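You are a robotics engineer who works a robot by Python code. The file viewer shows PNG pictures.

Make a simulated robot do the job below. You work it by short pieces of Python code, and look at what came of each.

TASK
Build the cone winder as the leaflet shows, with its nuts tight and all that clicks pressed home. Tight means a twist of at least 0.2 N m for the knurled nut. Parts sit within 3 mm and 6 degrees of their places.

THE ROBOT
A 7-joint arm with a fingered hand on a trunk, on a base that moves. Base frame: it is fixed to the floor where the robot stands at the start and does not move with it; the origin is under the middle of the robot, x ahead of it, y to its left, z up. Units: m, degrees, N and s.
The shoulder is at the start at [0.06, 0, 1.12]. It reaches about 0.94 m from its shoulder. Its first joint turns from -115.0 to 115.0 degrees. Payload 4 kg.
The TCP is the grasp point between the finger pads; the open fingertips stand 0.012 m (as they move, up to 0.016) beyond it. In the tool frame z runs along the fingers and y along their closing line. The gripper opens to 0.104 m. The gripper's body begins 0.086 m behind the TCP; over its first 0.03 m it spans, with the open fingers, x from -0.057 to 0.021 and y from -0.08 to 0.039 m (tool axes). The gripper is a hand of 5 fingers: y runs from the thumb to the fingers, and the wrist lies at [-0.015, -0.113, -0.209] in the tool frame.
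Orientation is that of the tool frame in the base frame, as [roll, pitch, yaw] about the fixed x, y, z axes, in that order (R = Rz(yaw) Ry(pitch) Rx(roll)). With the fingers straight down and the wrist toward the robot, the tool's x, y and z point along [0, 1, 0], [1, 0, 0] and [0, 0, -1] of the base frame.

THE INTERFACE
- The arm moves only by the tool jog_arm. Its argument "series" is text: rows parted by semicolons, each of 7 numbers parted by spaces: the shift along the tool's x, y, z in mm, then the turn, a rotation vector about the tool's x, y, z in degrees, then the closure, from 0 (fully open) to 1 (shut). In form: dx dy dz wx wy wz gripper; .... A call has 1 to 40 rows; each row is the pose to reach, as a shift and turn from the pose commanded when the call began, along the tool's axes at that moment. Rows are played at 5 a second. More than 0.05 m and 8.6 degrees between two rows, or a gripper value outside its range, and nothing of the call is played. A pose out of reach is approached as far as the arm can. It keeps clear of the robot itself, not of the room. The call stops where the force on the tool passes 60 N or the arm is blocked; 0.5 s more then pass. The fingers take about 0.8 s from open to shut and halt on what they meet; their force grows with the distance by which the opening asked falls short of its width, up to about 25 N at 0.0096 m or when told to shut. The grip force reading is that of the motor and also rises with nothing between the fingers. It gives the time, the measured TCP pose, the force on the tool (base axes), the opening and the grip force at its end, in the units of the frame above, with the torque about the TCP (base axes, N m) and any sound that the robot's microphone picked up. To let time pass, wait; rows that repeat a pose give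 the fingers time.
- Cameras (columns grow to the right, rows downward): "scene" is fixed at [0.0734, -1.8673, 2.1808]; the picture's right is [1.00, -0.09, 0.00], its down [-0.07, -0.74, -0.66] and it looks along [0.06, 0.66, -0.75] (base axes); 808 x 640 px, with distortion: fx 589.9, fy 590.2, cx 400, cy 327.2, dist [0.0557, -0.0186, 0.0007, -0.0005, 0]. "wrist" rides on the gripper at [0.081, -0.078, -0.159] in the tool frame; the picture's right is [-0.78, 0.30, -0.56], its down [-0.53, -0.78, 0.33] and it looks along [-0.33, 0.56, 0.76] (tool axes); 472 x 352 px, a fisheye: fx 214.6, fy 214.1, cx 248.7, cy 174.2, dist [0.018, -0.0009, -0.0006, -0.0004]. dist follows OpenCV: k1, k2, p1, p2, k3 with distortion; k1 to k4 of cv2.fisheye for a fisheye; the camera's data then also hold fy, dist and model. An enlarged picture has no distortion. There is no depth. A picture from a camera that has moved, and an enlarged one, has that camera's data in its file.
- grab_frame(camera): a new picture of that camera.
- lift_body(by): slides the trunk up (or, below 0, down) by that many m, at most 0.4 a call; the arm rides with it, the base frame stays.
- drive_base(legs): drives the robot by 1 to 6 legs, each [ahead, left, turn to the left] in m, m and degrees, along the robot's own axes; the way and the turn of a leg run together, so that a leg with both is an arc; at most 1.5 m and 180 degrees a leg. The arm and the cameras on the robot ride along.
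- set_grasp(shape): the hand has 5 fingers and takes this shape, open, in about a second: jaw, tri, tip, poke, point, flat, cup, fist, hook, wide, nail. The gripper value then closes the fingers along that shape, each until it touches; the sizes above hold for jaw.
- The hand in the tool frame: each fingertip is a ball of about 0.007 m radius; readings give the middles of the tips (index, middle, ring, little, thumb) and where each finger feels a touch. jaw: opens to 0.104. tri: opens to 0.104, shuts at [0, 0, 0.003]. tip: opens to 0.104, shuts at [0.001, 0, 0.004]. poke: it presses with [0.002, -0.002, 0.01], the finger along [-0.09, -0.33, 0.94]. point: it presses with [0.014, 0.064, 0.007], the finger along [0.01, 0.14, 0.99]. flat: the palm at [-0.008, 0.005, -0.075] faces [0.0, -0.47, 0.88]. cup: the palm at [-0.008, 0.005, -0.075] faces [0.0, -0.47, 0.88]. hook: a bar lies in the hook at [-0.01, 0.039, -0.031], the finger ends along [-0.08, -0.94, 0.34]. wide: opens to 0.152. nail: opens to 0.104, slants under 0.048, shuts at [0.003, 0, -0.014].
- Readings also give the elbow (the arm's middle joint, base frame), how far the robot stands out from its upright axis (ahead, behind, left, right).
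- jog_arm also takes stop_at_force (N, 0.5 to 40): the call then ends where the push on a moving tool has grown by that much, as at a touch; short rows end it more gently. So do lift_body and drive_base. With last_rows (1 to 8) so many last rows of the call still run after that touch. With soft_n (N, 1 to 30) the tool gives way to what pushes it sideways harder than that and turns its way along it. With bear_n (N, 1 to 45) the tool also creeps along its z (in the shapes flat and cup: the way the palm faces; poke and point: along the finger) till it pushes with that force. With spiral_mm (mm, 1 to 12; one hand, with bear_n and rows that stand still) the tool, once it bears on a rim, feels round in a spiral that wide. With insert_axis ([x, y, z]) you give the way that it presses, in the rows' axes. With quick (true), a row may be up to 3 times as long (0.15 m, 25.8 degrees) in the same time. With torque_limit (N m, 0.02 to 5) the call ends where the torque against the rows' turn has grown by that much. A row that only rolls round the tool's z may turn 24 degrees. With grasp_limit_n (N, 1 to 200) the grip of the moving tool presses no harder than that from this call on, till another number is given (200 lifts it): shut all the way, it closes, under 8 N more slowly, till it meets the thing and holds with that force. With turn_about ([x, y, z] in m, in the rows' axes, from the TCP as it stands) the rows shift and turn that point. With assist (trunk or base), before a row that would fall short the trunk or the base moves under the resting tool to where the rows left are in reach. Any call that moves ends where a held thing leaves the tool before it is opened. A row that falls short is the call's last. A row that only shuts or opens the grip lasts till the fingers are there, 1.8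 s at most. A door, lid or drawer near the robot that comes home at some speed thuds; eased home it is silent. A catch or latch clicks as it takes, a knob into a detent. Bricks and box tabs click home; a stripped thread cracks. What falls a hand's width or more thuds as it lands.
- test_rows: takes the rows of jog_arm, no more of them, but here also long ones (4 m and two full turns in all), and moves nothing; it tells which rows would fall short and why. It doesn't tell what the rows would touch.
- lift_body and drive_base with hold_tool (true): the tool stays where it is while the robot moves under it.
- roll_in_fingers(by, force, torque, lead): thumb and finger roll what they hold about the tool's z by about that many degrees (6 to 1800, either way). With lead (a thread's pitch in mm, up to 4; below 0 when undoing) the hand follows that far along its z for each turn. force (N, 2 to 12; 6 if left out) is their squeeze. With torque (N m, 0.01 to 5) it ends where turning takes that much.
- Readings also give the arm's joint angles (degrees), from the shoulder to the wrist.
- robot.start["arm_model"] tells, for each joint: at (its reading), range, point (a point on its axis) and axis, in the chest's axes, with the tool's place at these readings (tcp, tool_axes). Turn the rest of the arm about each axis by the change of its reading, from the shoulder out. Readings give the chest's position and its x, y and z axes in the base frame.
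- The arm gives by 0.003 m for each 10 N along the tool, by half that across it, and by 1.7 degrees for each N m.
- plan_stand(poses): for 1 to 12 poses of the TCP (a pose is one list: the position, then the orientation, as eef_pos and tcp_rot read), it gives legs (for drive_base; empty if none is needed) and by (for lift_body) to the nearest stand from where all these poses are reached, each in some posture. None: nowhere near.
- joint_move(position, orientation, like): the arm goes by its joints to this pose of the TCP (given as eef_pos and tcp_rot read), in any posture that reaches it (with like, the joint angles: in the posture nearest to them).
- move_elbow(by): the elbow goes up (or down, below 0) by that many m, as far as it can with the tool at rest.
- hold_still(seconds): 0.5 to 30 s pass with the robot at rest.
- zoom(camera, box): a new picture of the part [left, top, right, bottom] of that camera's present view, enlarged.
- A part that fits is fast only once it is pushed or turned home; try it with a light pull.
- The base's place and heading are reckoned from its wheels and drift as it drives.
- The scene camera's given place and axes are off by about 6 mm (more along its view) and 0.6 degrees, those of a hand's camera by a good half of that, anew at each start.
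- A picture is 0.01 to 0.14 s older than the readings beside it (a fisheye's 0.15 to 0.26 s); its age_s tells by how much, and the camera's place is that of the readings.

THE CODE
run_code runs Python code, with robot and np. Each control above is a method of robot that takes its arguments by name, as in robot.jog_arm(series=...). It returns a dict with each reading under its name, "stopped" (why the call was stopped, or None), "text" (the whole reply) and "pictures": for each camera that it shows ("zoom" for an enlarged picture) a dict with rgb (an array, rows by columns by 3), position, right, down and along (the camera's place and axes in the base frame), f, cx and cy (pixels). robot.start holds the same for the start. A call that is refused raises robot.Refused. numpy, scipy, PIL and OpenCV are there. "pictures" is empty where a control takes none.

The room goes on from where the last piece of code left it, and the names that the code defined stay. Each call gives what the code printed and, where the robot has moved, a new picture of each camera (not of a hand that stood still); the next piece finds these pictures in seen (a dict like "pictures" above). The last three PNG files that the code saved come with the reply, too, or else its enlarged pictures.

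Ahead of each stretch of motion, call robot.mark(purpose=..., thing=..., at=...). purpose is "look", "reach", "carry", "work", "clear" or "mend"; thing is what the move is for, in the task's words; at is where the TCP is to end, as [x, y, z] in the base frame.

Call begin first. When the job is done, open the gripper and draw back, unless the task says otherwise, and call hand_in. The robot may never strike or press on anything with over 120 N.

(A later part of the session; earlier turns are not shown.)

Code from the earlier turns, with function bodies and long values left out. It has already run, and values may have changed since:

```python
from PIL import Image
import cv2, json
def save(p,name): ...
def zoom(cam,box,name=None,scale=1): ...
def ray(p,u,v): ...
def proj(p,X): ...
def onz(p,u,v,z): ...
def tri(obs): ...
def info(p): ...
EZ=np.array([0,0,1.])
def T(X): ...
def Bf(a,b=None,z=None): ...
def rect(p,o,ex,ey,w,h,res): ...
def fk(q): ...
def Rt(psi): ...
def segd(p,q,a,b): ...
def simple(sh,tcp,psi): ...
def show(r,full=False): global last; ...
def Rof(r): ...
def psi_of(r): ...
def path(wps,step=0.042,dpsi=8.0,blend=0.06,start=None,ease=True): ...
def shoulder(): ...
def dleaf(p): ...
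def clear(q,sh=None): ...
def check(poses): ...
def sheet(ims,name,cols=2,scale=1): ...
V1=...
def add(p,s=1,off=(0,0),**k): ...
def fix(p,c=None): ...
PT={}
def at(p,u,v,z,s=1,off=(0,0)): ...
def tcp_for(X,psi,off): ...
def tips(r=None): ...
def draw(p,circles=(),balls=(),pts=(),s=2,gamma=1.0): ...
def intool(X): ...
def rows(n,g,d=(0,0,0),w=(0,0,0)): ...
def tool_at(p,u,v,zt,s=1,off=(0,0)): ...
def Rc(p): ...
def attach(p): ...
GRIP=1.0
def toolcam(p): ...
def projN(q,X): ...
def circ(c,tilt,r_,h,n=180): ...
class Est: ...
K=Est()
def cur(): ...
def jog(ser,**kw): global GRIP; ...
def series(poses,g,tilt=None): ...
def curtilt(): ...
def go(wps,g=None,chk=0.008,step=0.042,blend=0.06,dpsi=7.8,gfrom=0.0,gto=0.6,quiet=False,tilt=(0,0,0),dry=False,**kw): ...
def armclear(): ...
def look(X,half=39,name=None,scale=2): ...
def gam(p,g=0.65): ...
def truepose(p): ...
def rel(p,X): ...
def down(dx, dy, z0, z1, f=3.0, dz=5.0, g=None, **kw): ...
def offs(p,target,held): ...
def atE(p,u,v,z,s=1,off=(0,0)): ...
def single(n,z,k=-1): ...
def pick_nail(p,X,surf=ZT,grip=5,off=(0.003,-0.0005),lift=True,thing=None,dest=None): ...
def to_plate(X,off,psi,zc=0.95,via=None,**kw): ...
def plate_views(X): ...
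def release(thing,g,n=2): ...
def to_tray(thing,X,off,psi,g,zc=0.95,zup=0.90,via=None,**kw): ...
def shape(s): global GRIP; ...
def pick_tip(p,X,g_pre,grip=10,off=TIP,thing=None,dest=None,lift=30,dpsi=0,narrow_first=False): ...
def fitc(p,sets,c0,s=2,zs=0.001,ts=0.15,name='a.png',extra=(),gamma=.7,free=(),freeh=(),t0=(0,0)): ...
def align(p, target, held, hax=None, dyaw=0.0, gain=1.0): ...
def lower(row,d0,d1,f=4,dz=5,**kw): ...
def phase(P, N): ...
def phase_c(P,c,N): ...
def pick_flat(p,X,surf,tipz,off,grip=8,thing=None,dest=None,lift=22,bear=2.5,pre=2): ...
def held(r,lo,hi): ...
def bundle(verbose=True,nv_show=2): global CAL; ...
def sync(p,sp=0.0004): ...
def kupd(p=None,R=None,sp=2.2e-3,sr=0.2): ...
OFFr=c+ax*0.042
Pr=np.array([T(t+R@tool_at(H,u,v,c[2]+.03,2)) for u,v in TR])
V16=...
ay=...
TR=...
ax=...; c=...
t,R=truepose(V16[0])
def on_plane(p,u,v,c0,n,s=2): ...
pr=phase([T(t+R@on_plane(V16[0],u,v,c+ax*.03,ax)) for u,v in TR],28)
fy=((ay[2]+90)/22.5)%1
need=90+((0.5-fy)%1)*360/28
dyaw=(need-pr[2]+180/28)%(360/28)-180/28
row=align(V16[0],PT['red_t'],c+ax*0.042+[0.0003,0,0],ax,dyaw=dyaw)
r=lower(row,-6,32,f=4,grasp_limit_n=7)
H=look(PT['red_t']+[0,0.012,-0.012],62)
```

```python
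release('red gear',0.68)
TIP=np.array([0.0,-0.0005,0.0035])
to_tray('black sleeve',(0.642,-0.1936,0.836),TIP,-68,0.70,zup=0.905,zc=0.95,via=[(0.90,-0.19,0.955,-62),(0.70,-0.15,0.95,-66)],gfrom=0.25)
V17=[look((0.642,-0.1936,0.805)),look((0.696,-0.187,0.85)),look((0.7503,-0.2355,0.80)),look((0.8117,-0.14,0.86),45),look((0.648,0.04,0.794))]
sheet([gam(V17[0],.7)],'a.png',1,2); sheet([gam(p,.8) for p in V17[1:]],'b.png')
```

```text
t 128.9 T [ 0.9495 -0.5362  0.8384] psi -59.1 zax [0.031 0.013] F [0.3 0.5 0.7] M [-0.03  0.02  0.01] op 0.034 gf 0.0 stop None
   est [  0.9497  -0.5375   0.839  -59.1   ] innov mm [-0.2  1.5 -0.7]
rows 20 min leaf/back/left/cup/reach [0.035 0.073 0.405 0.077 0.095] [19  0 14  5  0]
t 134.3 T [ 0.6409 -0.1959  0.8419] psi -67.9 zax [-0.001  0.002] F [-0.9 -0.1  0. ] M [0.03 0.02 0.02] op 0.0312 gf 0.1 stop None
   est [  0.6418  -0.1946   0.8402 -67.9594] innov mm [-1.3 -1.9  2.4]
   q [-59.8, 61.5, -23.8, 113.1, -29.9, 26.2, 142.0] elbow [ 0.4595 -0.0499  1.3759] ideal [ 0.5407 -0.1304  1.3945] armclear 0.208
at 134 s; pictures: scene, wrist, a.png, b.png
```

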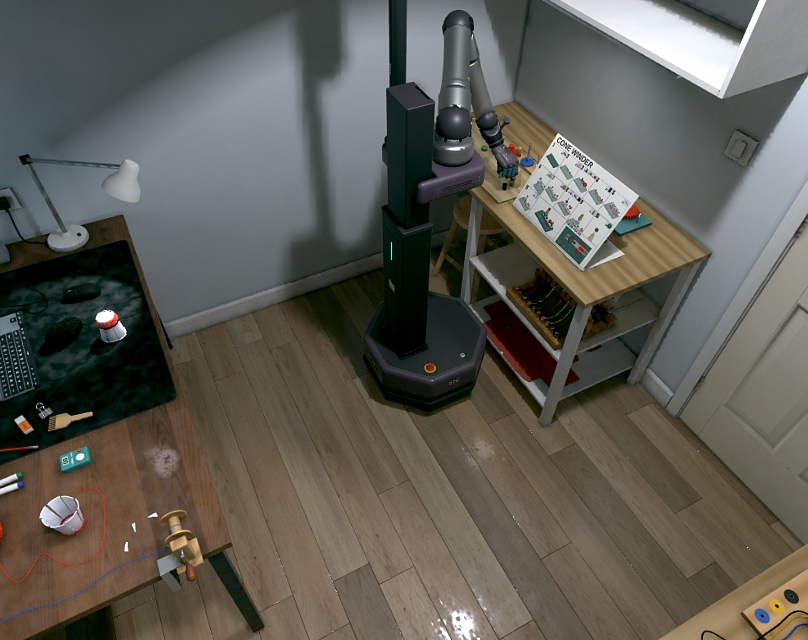

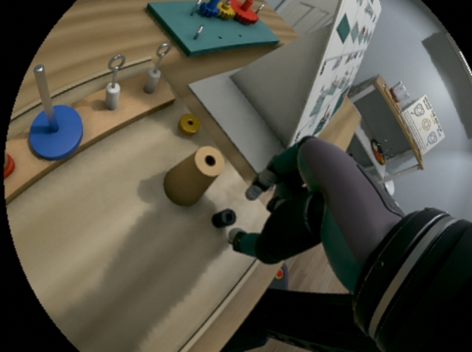

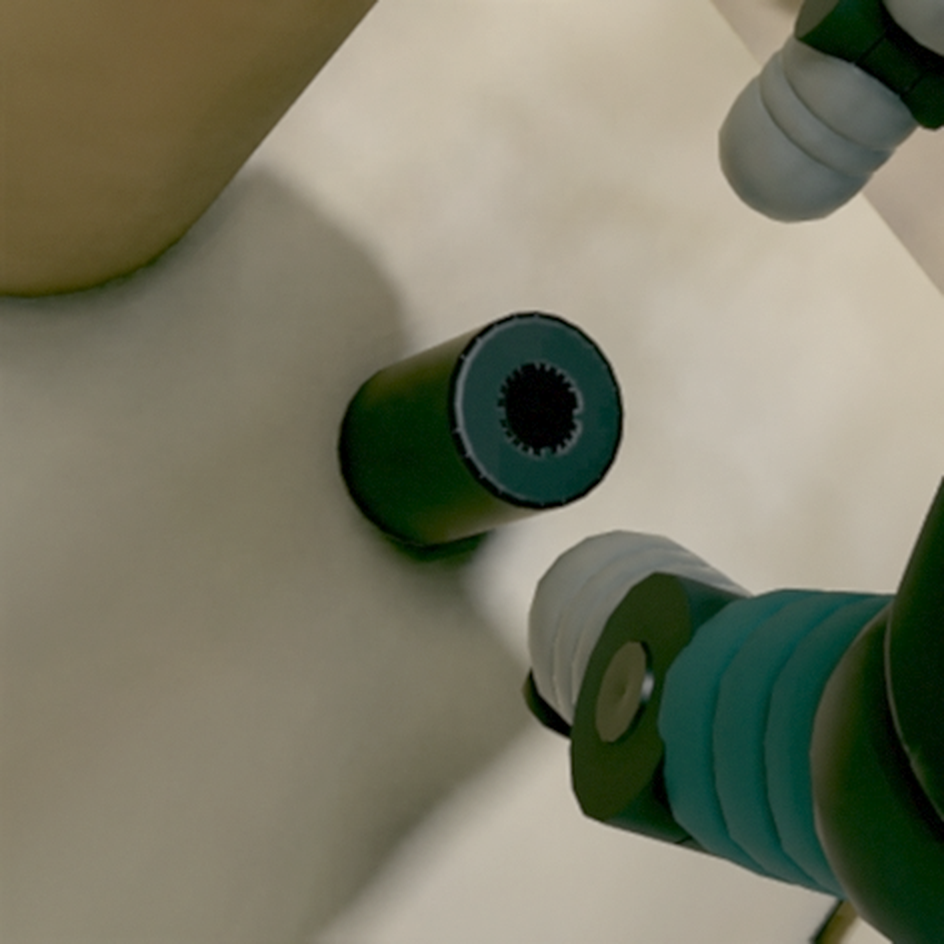

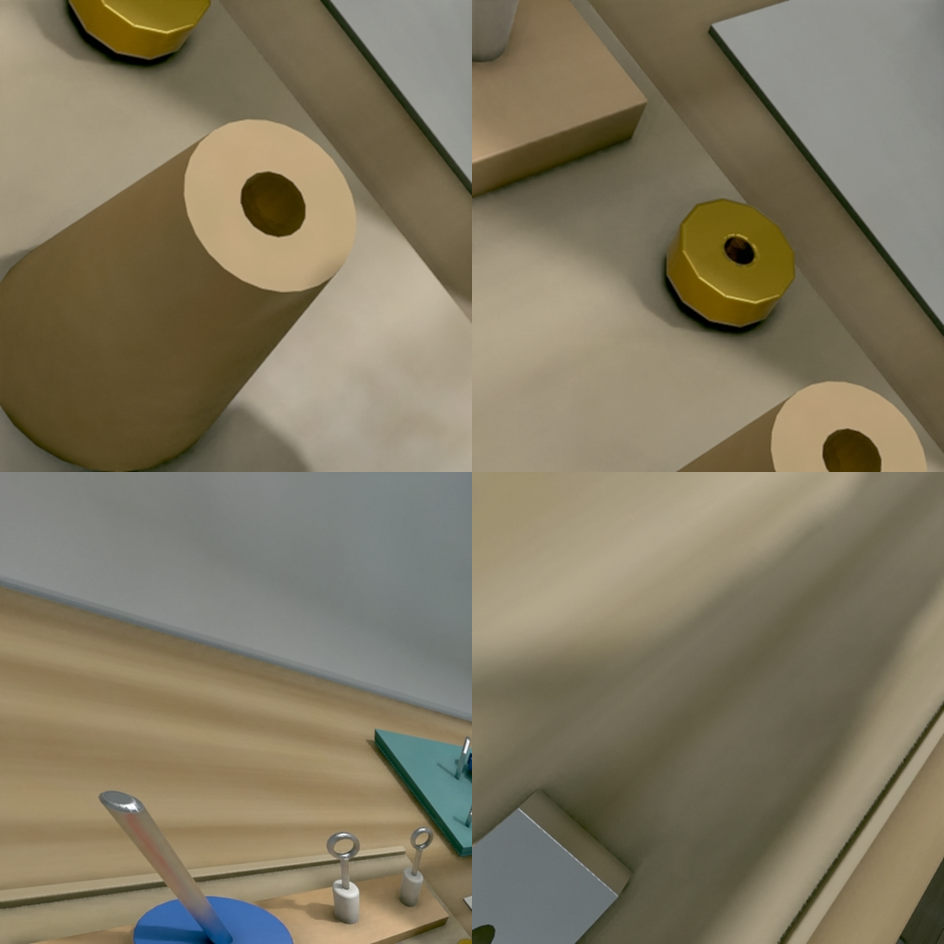

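```python
add(V17[0],2,sleeve1=(540,409)); add(V17[1],conetop=(273,204)); add(V17[2],off=(472,0),nut1=(740,250)); add(V17[3],off=(0,472),spindle=(120,799),cBL=(375,730),eye1=(343,846),eye2=(421,838)); add(V17[4],off=(472,472),bc1=(519,809),bc2=(618,896))
add(V1[5],1.5,off=(708,0),eye1=(1173,465),eye2=(1325,475))
bundle(['sleeve1','eye1','eye2'],1); sync(V17[0])
fitc(V17[0],[(0.008,0,[(532,311),(480,333),(452,390),(460,450),(500,497),(545,509),(595,487),(622,430),(612,372),(575,326)]),(0.0035,0,[(538,363),(503,390),(503,430),(540,456),(578,430),(578,388)]),(0.008,0.024,[(338,447),(346,408),(347,487),(378,527),(415,545)])],rel(V17[0],PT['sleeve1']),zs=0.0003,ts=0.002,free=(0,1,2),name=None)
def straddle(p,X,g,off=None,dpsi=0):
    dx,dy,gap=offs(p,X,TIP if off is None else np.array(off)); v=K.R.T@(-EZ)
    if abs(g-GRIP)>0.2: fr=[0.12,0.3,0.55,0.8,0.95,1]; lat=[.5,1,1,1,1,1]
    else: fr=[0.35,0.75,0.95,1]; lat=[1,1,1,1]
    r=jog('; '.join('%.2f %.2f %.2f 0 0 %.2f %.4f'%(l*dx+v[0]*gap*f,l*dy+v[1]*gap*f,v[2]*gap*f,dpsi*l,g) for f,l in zip(fr,lat))); print('   ',tips(),r.get('touch')); return r
X=PT['sleeve1'].copy(); X[2]-=0.008
straddle(V17[0],X,0.70)
H=look(PT['sleeve1'],30); Image.fromarray(draw(H,gamma=.7)).save('a.png'); H2=[look(PT['conetop']),look(PT['nut1'])]; sheet([gam(p,.8) for p in H2],'b.png')
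```

```text
cal mm [ 1.132  -1.9428 -0.8203] deg [-0.0013  0.0175 -0.1338] sd [0.46 0.51 0.65] [0.06 0.08 0.08] rms mm 0.24 tool [0.94 0.42 0.48 0.64] cost 70.1
  view [ 0.6418 -0.1959  0.8403] E mm [-1.9  0.5 -0.2] deg [-0.04 -0.05 -0.  ] res [0.1 0.1 0.  0.  0.4 0.  0.1 0.  0. ]
  eye1 [ 0.8117 -0.1648  0.864 ] [1.  0.7 1. ] [0. 0.]
  eye2 [ 0.8127 -0.2152  0.8636] [1.5 1.  1.3] [0.1 0.4]
  sleeve1 [ 0.6421 -0.1933  0.8114] [0.6 0.7 0.7] [0.1 0.1 0.2 0.1 0.1]
centre mm [ 2.92 -1.1  28.73] axis [-0.  0.  1.] rms px 0.69 r,h [(8.86, 0.0), (4.24, 0.0), (8.78, 24.0)]
shift tool mm [ 2.81 -0.54] gap 33.2
t 135.6 T [ 0.6415 -0.193   0.8081] psi -67.9 zax [-0.001  0.002] F [ 0.9 -0.6 -1.3] M [-0.03  0.    0.  ] op 0.0312 gf 0.1 stop None
   est [  0.6422  -0.1938   0.807  -67.9831] innov mm [-0.8  0.8  1.2]
    (array([-0.0002,  0.0226,  0.0038]), array([-0.0005, -0.0248,  0.0023]), array([-0.0003, -0.0011,  0.003 ])) None
at 136 s; pictures: scene, wrist, a.png, b.png
```

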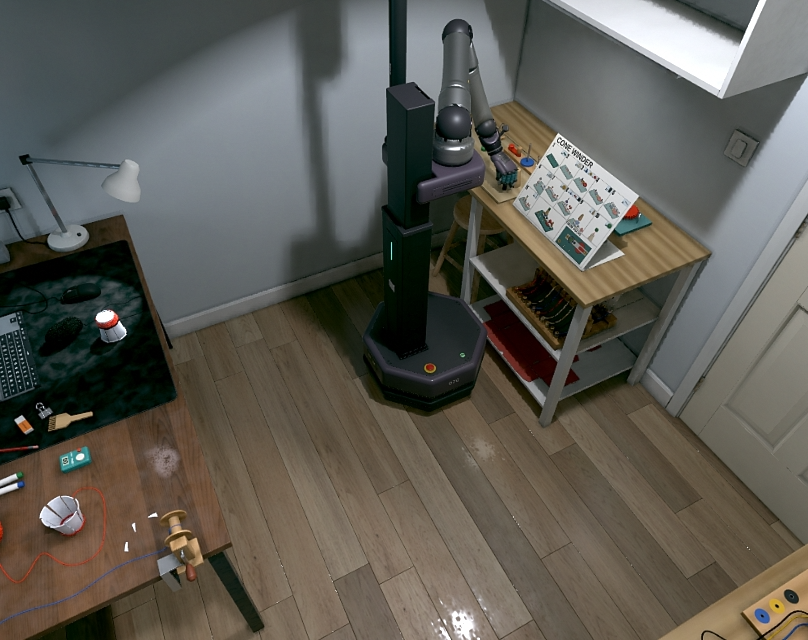

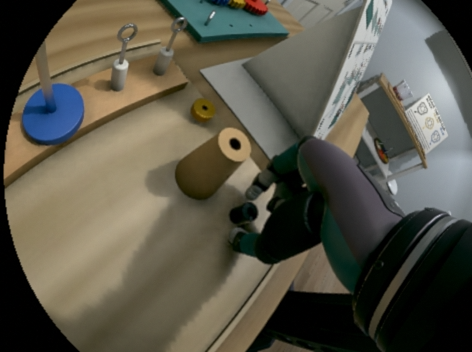

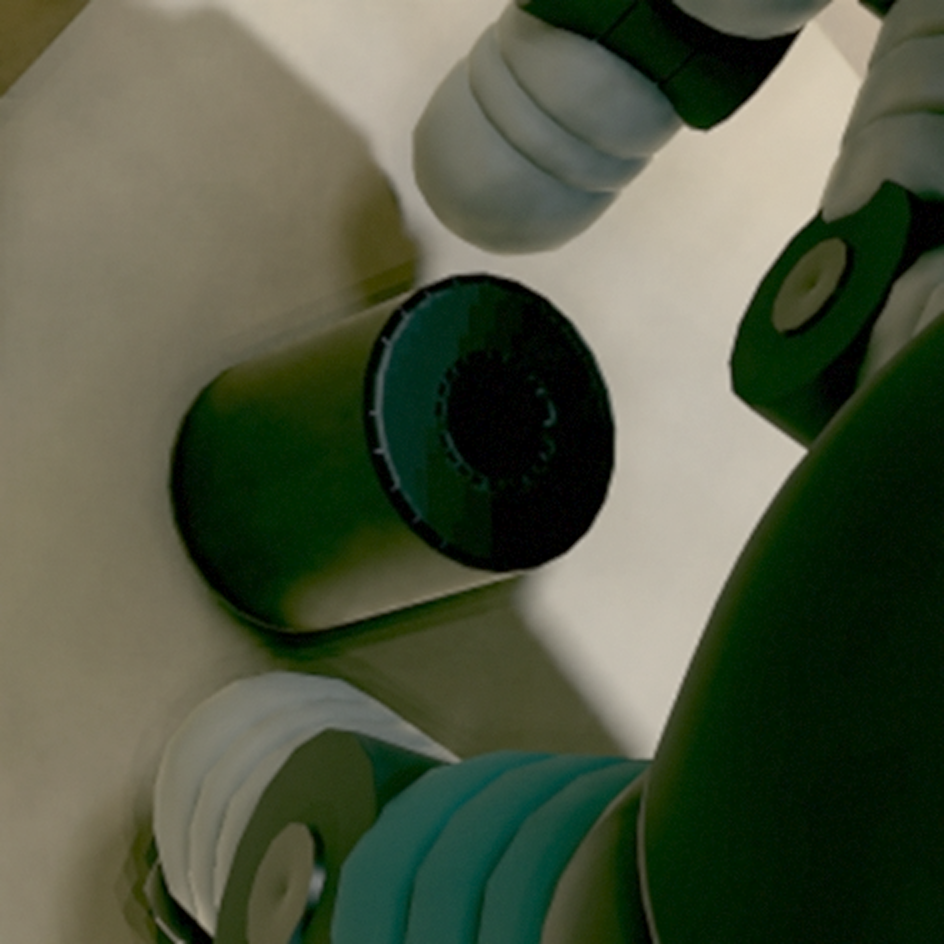

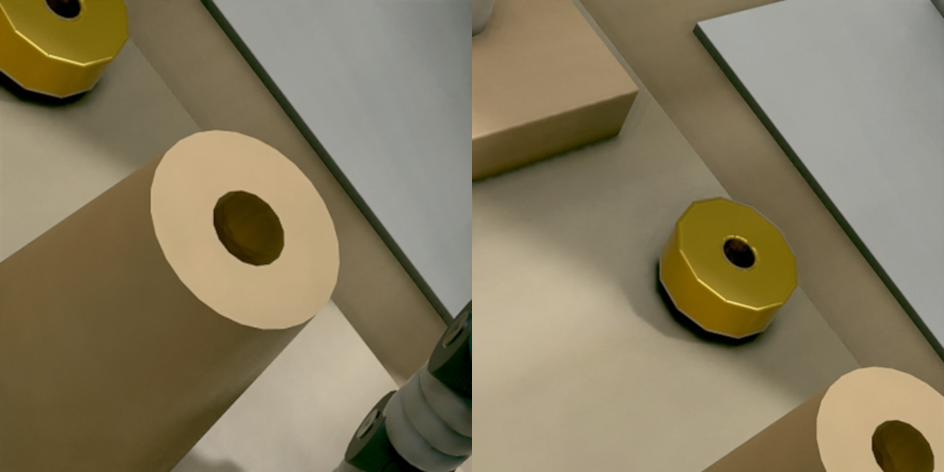

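```python
add(H,2,sleeve1=(495,420)); add(H2[0],conetop=(249,228)); add(H2[1],off=(472,0),nut1=(739,253)); bundle(['sleeve1'],1); sync(H)
Xt=rel(H,PT['sleeve1']); print(Xt*1000)
def shut(Xt,off,lo,hi,grip=6,thing=None,dest=None,lift=30,dz=0.0):
    d=(np.array(Xt[:2])-np.array(off[:2]))*1000; g=GRIP; pre=''
    if np.hypot(*d)>0.7 or dz: pre='%.2f %.2f %.2f 0 0 0 %.3f; '%(d[0],d[1],dz,g)
    else: d=np.zeros(2)
    r=jog(pre+rows(2,1.0,(d[0],d[1],dz)),grasp_limit_n=grip); print('   ',tips(),r.get('touch'))
    if not held(r,lo,hi): print('NOT HELD'); return False
    if lift:
        if thing: robot.mark(purpose='carry',thing=thing,at=Bf(dest).tolist())
        r=jog('0 0 %.1f 0 0 0 1; 0 0 %.1f 0 0 0 1; 0 0 %.1f 0 0 0 1'%(-lift*.2,-lift*.6,-lift)); print('   ',tips(),r.get('touch'))
    return held(r,lo,hi)
ok=shut(Xt,TIP,0.011,0.019,thing='black sleeve',dest=(0.955,-0.599,0.835))
if ok:
    c0=cur()
    r=to_plate(PT['sR_t']+[0,0,0.018],(0,-0.0005,0.020),-66,zc=0.96,via=[(c0[0],c0[1]+0.01,0.93,c0[3]),(0.72,-0.16,0.96,-68),(0.92,-0.19,0.96,-66)])
    V18=[look(PT['sR_t']+[0,0,0.015]),look((0.955,-0.45,0.82)),look((1.01,-0.622,0.794)),look((0.8835,-0.45,0.794),45),look((0.87,-0.61,0.794))]; sheet([gam(V18[0],.55)],'a.png',1,2); sheet([gam(p) for p in V18[1:]],'b.png')
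```

```text
cal mm [ 1.0812 -1.9225 -0.7575] deg [-0.0068  0.0167 -0.1356] sd [0.45 0.51 0.65] [0.06 0.08 0.08] rms mm 0.24 tool [0.93 0.44 0.47 0.66] cost 71.6
  view [ 0.6448 -0.1934  0.8078] E mm [-1.9  0.7 -0.5] deg [-0.04  0.01  0.01] res [0.1 0.1 0.1]
  sleeve1 [ 0.6422 -0.1934  0.8114] [0.5 0.7 0.7] [0.1 0.2 0.2 0.1 0.  0.1]
[-0.8952  0.3693 -4.0789]
t 137.6 T [ 0.6429 -0.195   0.8078] psi -67.9 zax [-0.001  0.002] F [-0.4 -0.3  0.4] M [-0.05  0.01  0.01] op 0.0087 gf 5.2 stop None
   est [  0.6424  -0.1939   0.8073 -68.0592] innov mm [ 0.5 -1.1  0.5]
    (array([0.0011, 0.0112, 0.0055]), array([ 0.    , -0.016 ,  0.0037]), array([ 0.0006, -0.0024,  0.0046])) [[-0.0003, 0.0065, 0.0043], None, None, None, [0.0004, -0.0101, 0.0028]]
NOT HELD
at 138 s; pictures: scene, wrist
```

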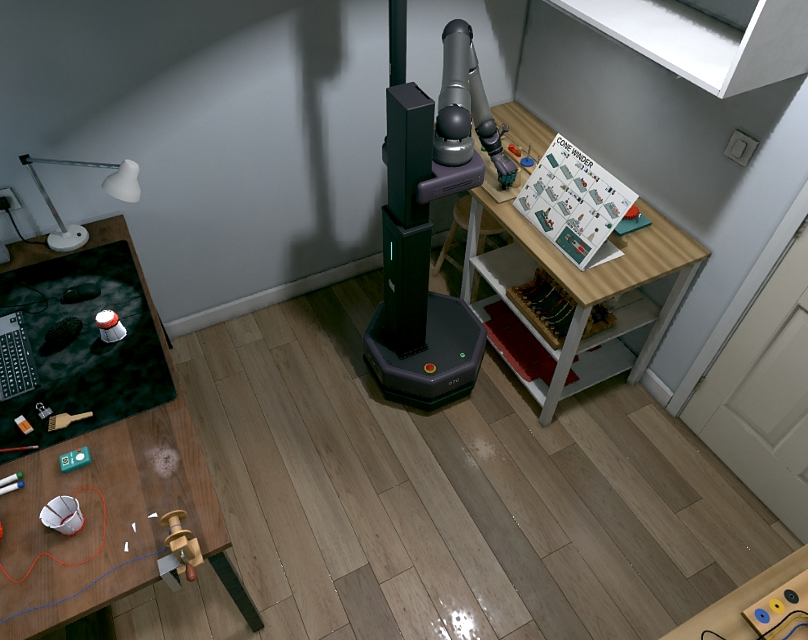

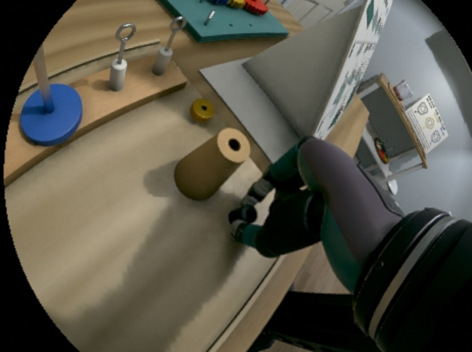

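```python
def held(r,lo,hi):
    t=r.get('touch'); f=r['fingertips']
    return bool(t) and t[0] is not None and t[4] is not None and lo<f[0][1]-f[4][1]-0.012<hi and r['gripper_force']>2
robot.mark(purpose='carry',thing='black sleeve',at=Bf(0.955,-0.599,0.835).tolist())
c0=cur()
r=to_plate(PT['sR_t']+[0,0,0.018],(0,-0.002,0.020),-66,zc=0.96,via=[(c0[0],c0[1],0.87,c0[3]),(c0[0]+0.005,c0[1]+0.01,0.935,c0[3]),(0.72,-0.16,0.96,-68),(0.92,-0.19,0.96,-66)]); print(tips(),r.get('touch'))
V18=[look(PT['sR_t']+[0,0,0.015]),look((0.955,-0.45,0.82)),look((1.01,-0.622,0.794)),look((0.8835,-0.45,0.794),45),look((0.87,-0.61,0.794))]; sheet([gam(V18[0],.55)],'a.png',1,2); sheet([gam(p) for p in V18[1:]],'b.png')
```

```text
rows 22 min leaf/back/left/cup/reach [0.031 0.054 0.409 0.072 0.068] [ 0 21  5 14 21]
t 143.4 T [ 0.9566 -0.5997  0.8767] psi -66.1 zax [-0.001  0.003] F [0.4 0.7 0. ] M [-0.01 -0.02  0.  ] op 0.0097 gf 5.7 stop None
   est [  0.9559  -0.6006   0.8787 -66.0401] innov mm [ 1.   1.2 -2.7]
   q [10.6, 76.3, -15.8, 51.4, -26.4, 33.0, 74.3] elbow [ 0.6379 -0.3796  1.2891] ideal [ 0.6293 -0.418   1.2972] armclear 0.073
(array([0.0011, 0.0112, 0.0055]), array([ 0.    , -0.016 ,  0.0037]), array([ 0.0006, -0.0024,  0.0046])) [[-0.0004, 0.0061, 0.0036], None, None, None, [-0.0002, -0.0095, 0.0027]]
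at 143 s; pictures: scene, wrist, a.png, b.png
```

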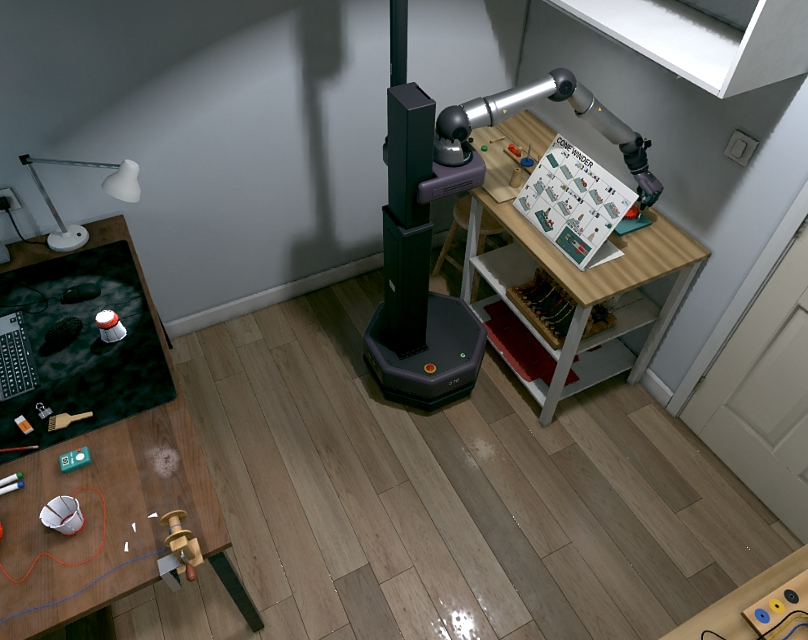

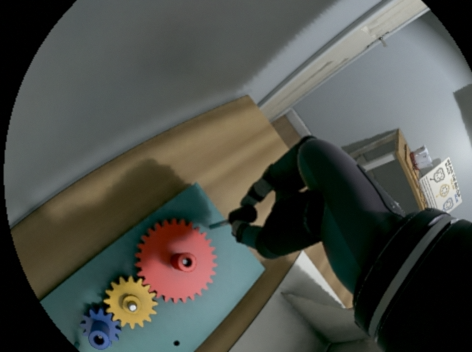

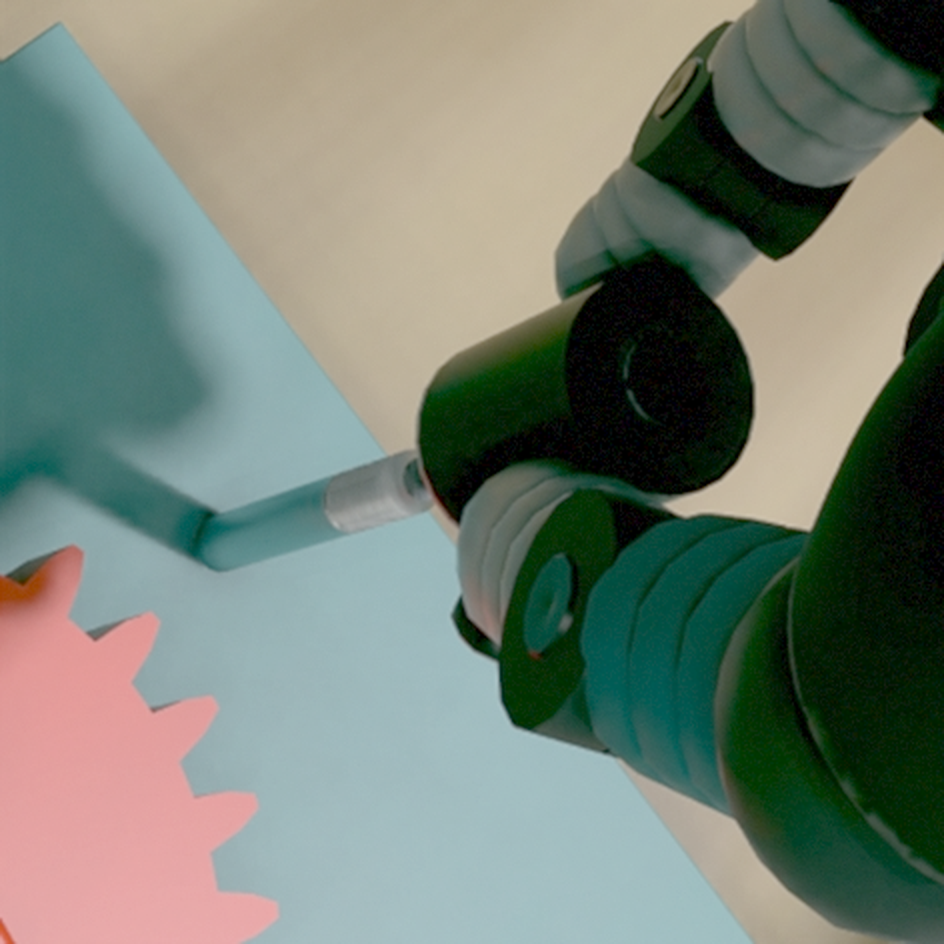

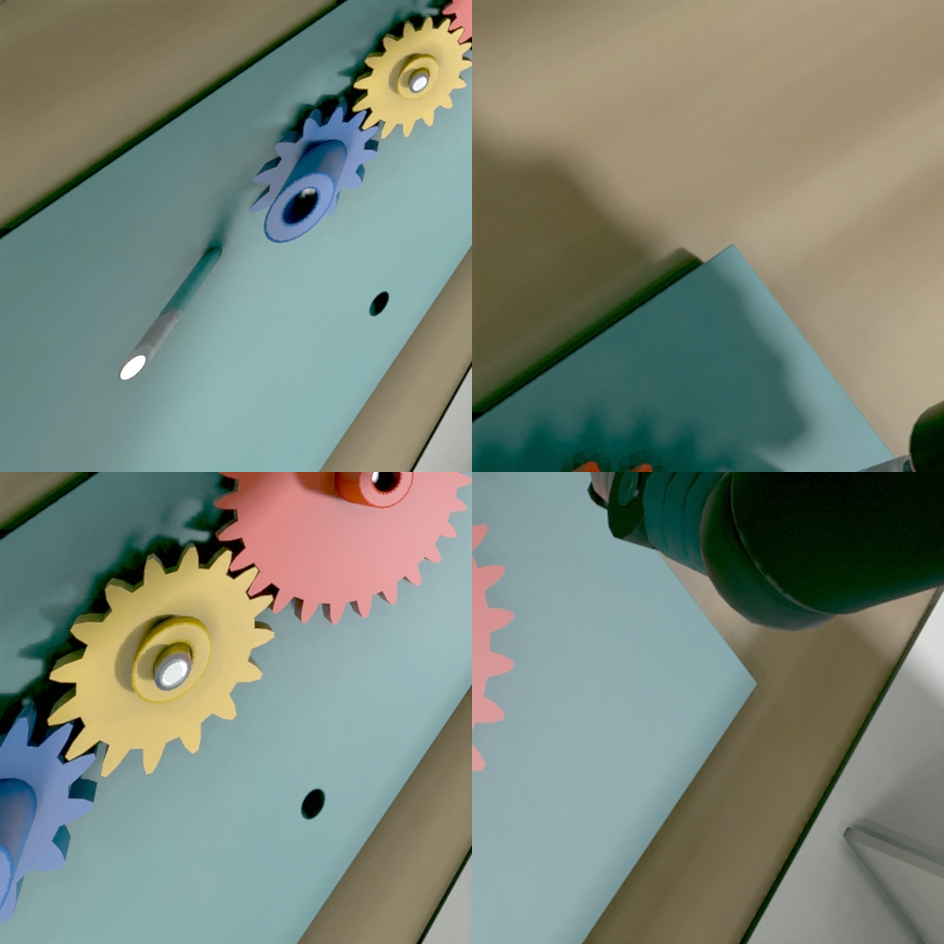

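```python
add(V18[0],2,sR_t=(422,478)); add(V18[1],sL_t=(133,366),h1=(379,303)); add(V18[2],off=(472,0),cBR=(733,244)); add(V18[3],off=(0,472),yel_t=(174,672),h2=(313,803)); add(V18[4],off=(472,472),cFR=(757,684))
bundle(['sR_t'],1); sync(V18[0])
c,ax=fitc(V18[0],[(0.00885,0,[(753,400),(745,360),(722,305),(738,455),(705,487),(672,495),(566,360),(572,320),(575,410)]),(0.0088,0.024,[(418,435),(423,398),(445,362),(425,475),(445,510)])],np.array([0,-0.002,-0.0041]),zs=0.0005,ts=0.03,name='b.png',gamma=.5)
row=align(V18[0],PT['sR_t'],c+ax*0.024)
r=lower(row,-6,25,f=2.5); print(tips(),r.get('touch'),armclear())
H=look(PT['sR_t']); sheet([gam(H,.55)],'a.png',1,1.5)
```

```text
cal mm [ 1.0144 -1.896  -0.8207] deg [-0.0002  0.0505 -0.13  ] sd [0.45 0.5  0.65] [0.06 0.07 0.08] rms mm 0.24 tool [0.93 0.44 0.48 0.66] cost 75.5
  view [ 0.9564 -0.5999  0.8756] E mm [ 1.3 -1.2 -0.7] deg [-0.01 -0.01  0.01] res [0.2 0.  0.1 0.3 0.1 0.1 0.2]
  sR_t [ 0.955  -0.5991  0.8386] [0.7 0.8 0.8] [0.5 0.1 0.2]
centre mm [-0.43 -2.04 -4.37] axis [-0.012 -0.025  1.   ] rms px 0.89 r,h [(8.85, 0.0), (8.8, 24.0)]
gap 16.8 row at entry -0.87 -0.34 16.77 0.00 0.00 0.00 1.0000
t 145.2 T [ 0.9558 -0.6005  0.8589] psi -66.1 zax [-0.001  0.003] F [-0.5  0.1 -0.5] M [ 0.03  0.01 -0.03] op 0.0104 gf 5.4 stop stopped in row 5: the force on the tool changed by as much as was asked; the commanded pose now lies on the row's line, as far along as the tool got
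   est [  0.9567  -0.6011   0.8586 -66.0575] innov mm [-0.9  0.7 25.7]
(array([0.001 , 0.0099, 0.0057]), array([ 0.    , -0.016 ,  0.0037]), array([ 0.0005, -0.003 ,  0.0047])) [[-0.0008, 0.0065, 0.0041], None, None, None, [-0.0002, -0.0117, 0.0036]] 0.06133383263303182
at 145 s; pictures: scene, wrist, b.png, a.png
```

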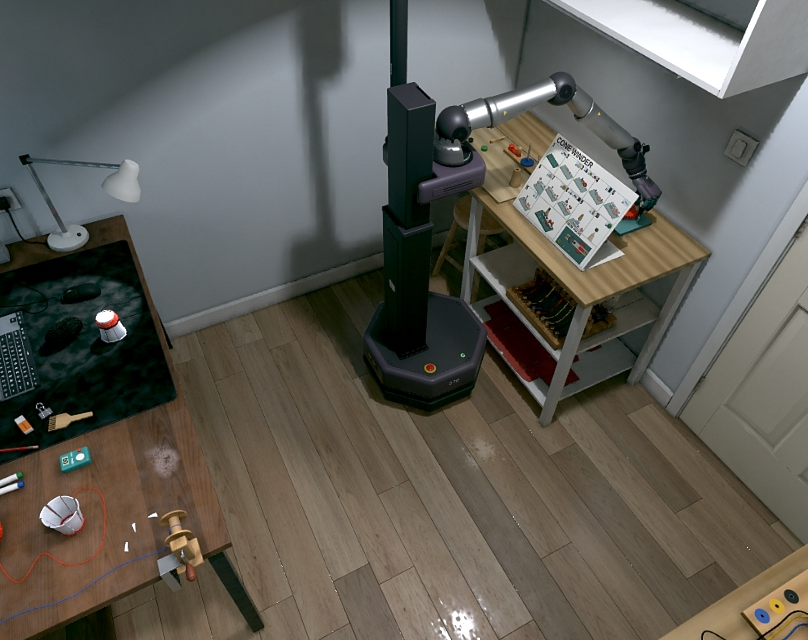

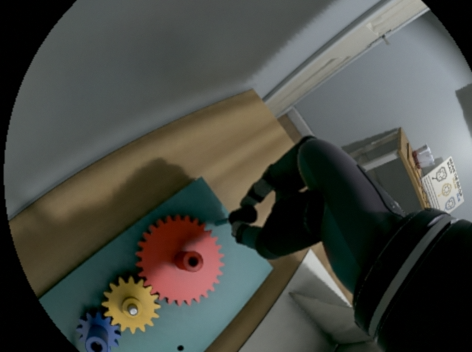

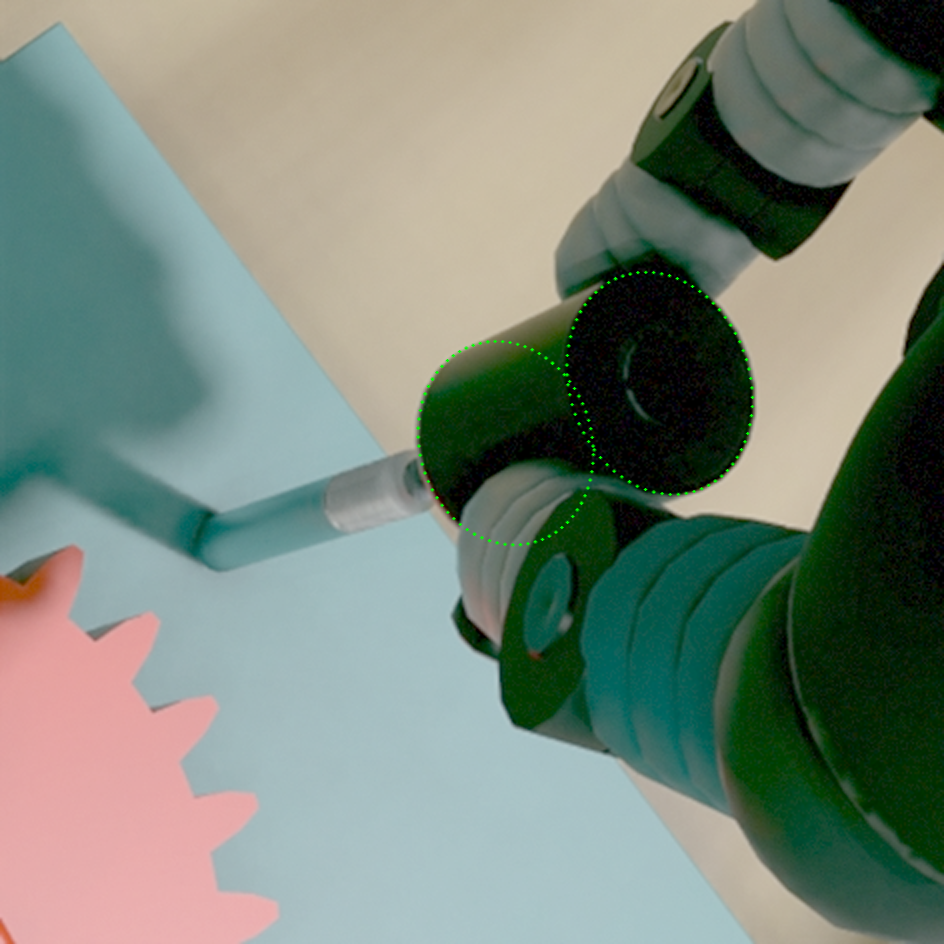

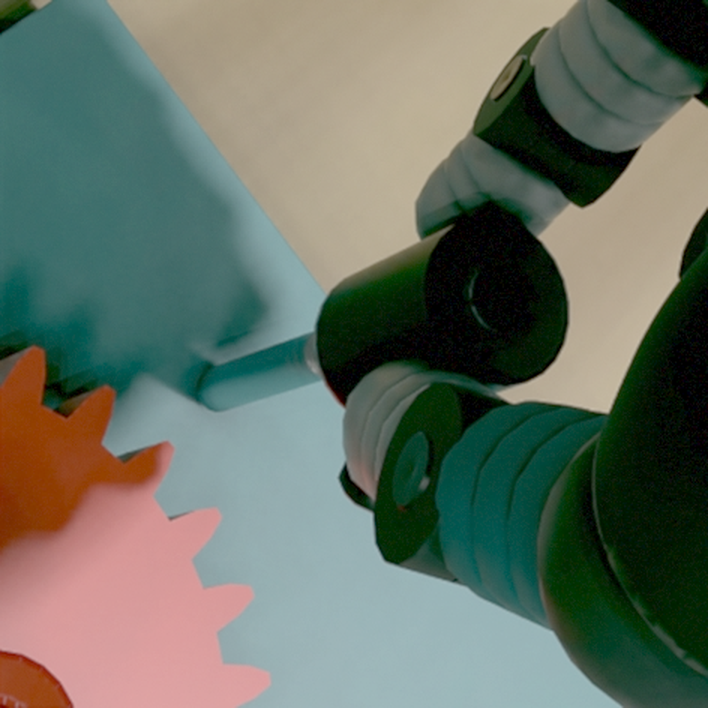

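```python
V19=[H,look((0.955,-0.45,0.82)),look((1.01,-0.622,0.794)),look((0.8835,-0.45,0.794),45),look((0.87,-0.61,0.794))]; sheet([gam(H,.5)],'a.png',1,2); sheet([gam(p) for p in V19[1:]],'b.png')
```

```text
at 145 s; pictures: a.png, b.png
```

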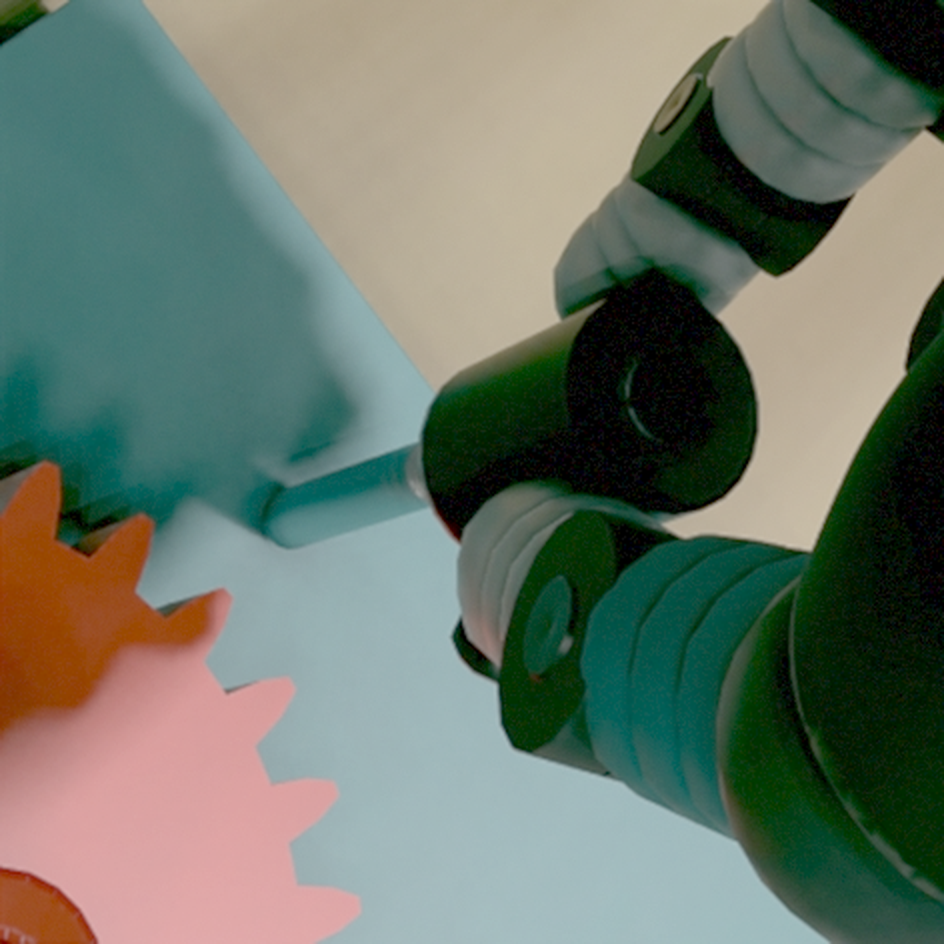

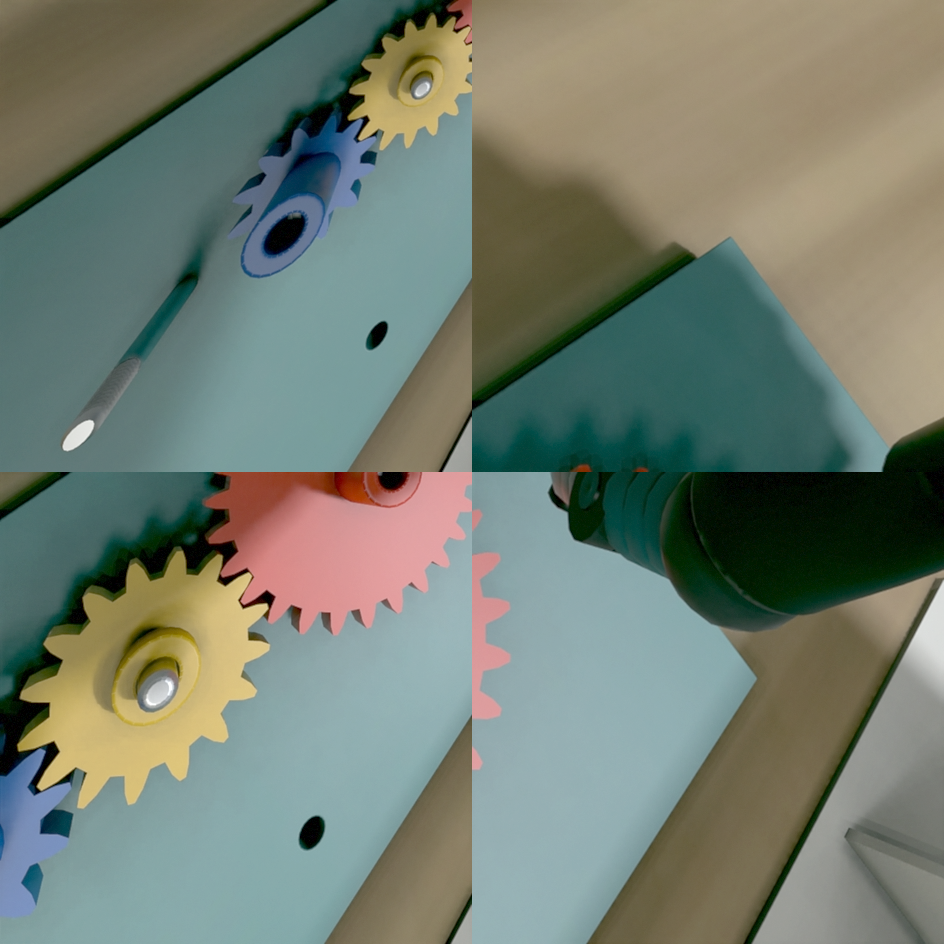

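```python
add(V19[1],sL_t=(78,435),h1=(377,335)); add(V19[2],off=(472,0),cBR=(730,236)); add(V19[3],off=(0,472),yel_t=(158,692),h2=(312,832)); add(V19[4],off=(472,472),cFR=(757,679))
bundle(['sR_t'],2); sync(H)
c,ax=fitc(H,[(0.00885,0,[(757,420),(749,378),(722,322),(742,473),(710,505),(676,514),(567,380),(574,338),(577,428)]),(0.0088,0.024,[(422,452),(427,415),(449,379),(429,492),(449,527)])],np.array([0,-0.002,-0.0041]),zs=0.0005,ts=0.03,name=None)
print('stud',rel(H,PT['sR_t'])*1000,'bore',(c+ax*.024)*1000)
t,R=truepose(H); Hq=dict(H); 
q=toolcam(H); im=cv2.resize(gam(H,.5),None,fx=2,fy=2,interpolation=cv2.INTER_CUBIC)
def dots(im,q,P,col=(0,255,0)):
    for u in projN(q,P): cv2.circle(im,tuple(np.round(((u+.5)*2-.5)*8).astype(int).tolist()),8,col,-1,cv2.LINE_AA,3)
for z in (0.794,0.824,0.8386): dots(im,q,circ(rel(H,[*PT['sR_t'][:2],z]),(0,0),0.003,0,30),(255,255,0))
dots(im,q,circ(c+ax*.024,(0,0),0.0035,0,30)); dots(im,q,circ(c+ax*.024,(0,0),0.0088,0,60))
Image.fromarray(im).save('a.png')
```

```text
cal mm [ 1.0018 -1.8869 -0.836 ] deg [ 0.0029  0.0568 -0.129 ] sd [0.45 0.5  0.64] [0.06 0.07 0.08] rms mm 0.24 tool [0.93 0.44 0.48 0.66] cost 75.9
  view [ 0.9564 -0.5999  0.8756] E mm [ 1.3 -1.2 -0.6] deg [-0.01 -0.01  0.  ] res [0.2 0.  0.1 0.2 0.1 0.1 0.1]
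  view [ 0.9559 -0.6011  0.8575] E mm [ 0.2 -0.1 -0.5] deg [ 0.01 -0.01  0.01] res [0.  0.  0.1 0.  0.1 0.1]
  sR_t [ 0.955  -0.5991  0.8386] [0.6 0.8 0.8] [0.5 0.1 0.2]
centre mm [-0.71 -2.49 -4.46] axis [-0.019 -0.015  1.   ] rms px 0.78 r,h [(8.85, 0.0), (8.8, 24.0)]
stud [-0.1786 -2.4134 18.3476] bore [-1.1679 -2.8635 19.5326]
at 145 s; pictures: a.png
```

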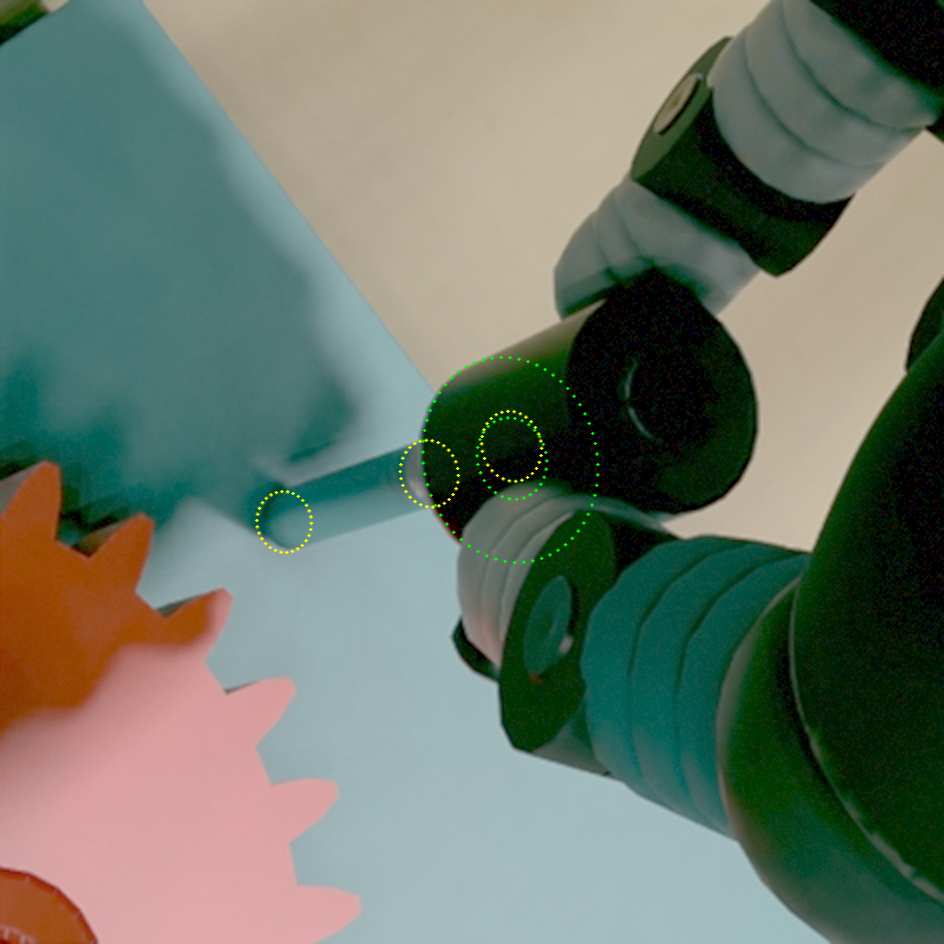

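```python
r=down(0.75,0.75,-0.3,25,f=3,dz=4); print(tips(),r.get('touch'),armclear())
H=look(PT['sR_t']); sheet([gam(H,.55)],'a.png',1,1.5)
```

```text
t 147.2 T [ 0.9576 -0.6014  0.8348] psi -66.1 zax [-0.001  0.003] F [-1.2 -0.7  0.2] M [0.02 0.01 0.03] op 0.01 gf 5.7 stop None
   est [  0.9572  -0.6016   0.8321 -66.0265] innov mm [0.5 0.2 2.8]
(array([0.001 , 0.0099, 0.0057]), array([-0.0003, -0.0166,  0.0027]), array([ 0.0004, -0.0033,  0.0042])) [[0.0011, 0.0048, 0.004], None, None, None, [-0.0004, -0.011, 0.0022]] 0.04226252324417463
at 147 s; pictures: scene, wrist, a.png
```

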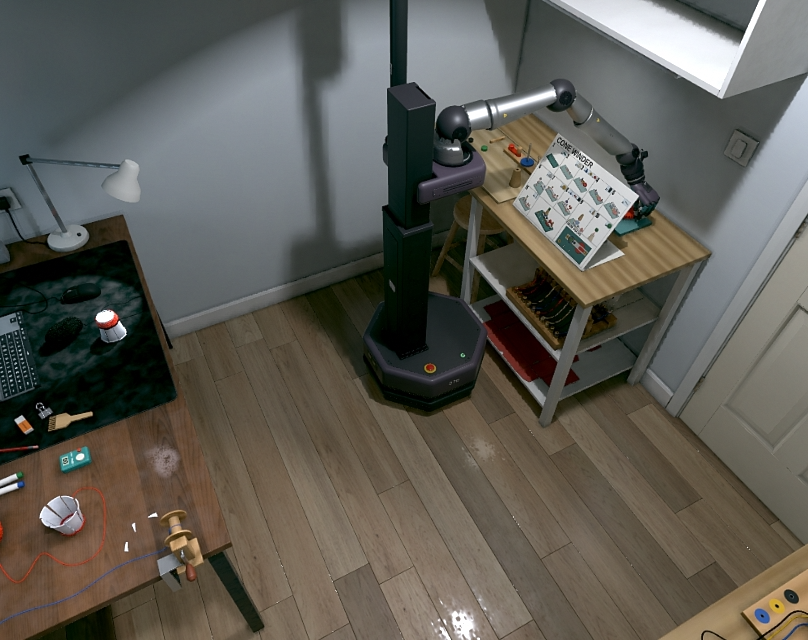

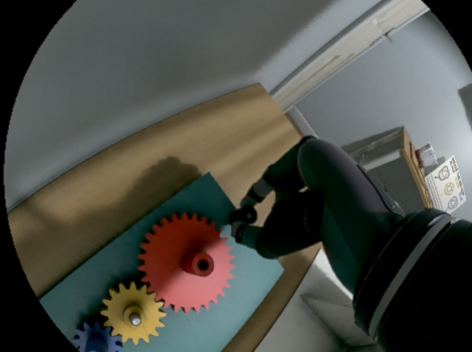

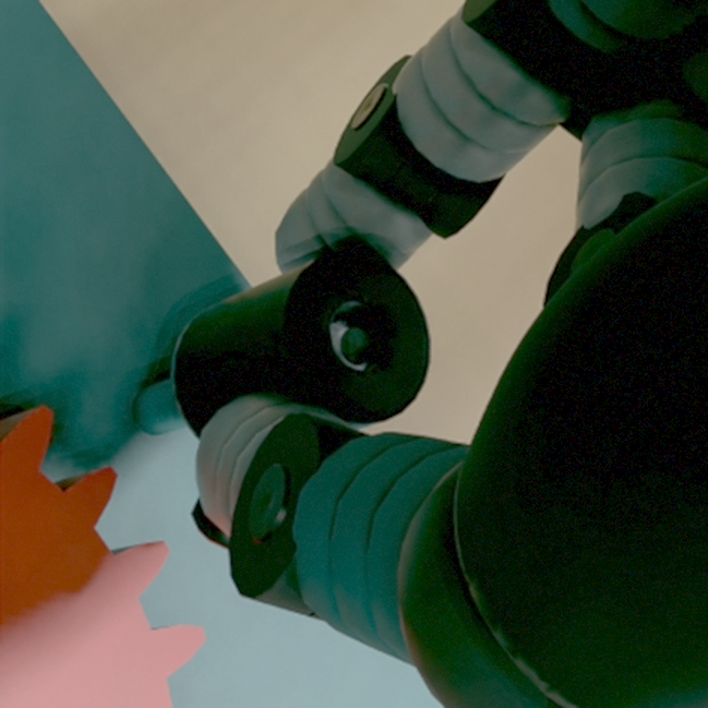

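```python
release('black sleeve',0.72)
to_tray('black sleeve',(0.8457,0.2433,0.838+0.06),TIP,40,0.71,zup=0.905,zc=0.95,via=[(0.92,-0.17,0.955,-35)],gfrom=0.25)
def lift(by,**kw):
    r=robot.lift_body(by=by,**kw); 
    if not kw.get('hold_tool'): K.p=K.p+[0,0,by]
    K.P=K.P+np.eye(3)*0.002**2; kupd(np.array(r['eef_pos']),Rof(r)); show(r); print('   est',cur(),'sh',shoulder()); return r
lift(-0.06)
V20=[look((0.8457,0.2433,0.805)),look((0.815,0.3288,0.80)),look((0.661,0.344,0.795)),look((0.654,0.23,0.794)),look((0.702,0.162,0.80))]
sheet([gam(V20[0],.6)],'a.png',1,2); sheet([gam(p,.8) for p in V20[1:]],'b.png')
```

```text
t 148.9 T [ 0.9579 -0.6012  0.8344] psi -66.1 zax [-0.001  0.003] F [-0.7 -0.1  0.2] M [-0.04 -0.01 -0.02] op 0.0285 gf 0.0 stop None
   est [  0.9572  -0.6016   0.8323 -65.9807] innov mm [0.7 0.4 2.2]
rows 24 min leaf/back/left/cup/reach [0.054 0.053 0.097 0.077 0.029] [ 0  0 23  7 23]
t 155.0 T [0.844  0.2425 0.9057] psi 40.2 zax [0.    0.002] F [-0.1 -0.5  0.5] M [-0.01  0.03  0.01] op 0.0285 gf 0.1 stop None
   est [ 0.8452  0.2431  0.9034 40.1133] innov mm [-2.1 -1.1  4.2]
   q [-39.3, 80.5, 20.8, 37.3, -38.8, 28.9, 24.4] elbow [ 0.574  -0.0986  1.2655] ideal [ 0.5479 -0.0662  1.2648] armclear 0.302
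t 156.4 T [0.8422 0.2429 0.8467] psi 40.2 zax [0.    0.002] F [0.2 1.1 0.2] M [-0.01  0.    0.04] op 0.0285 gf 0.1 stop None
   est [ 0.8435  0.243   0.8452 40.1447] sh [ 0.3062 -0.3135  1.1484]
at 156 s; pictures: scene, wrist, a.png, b.png
```

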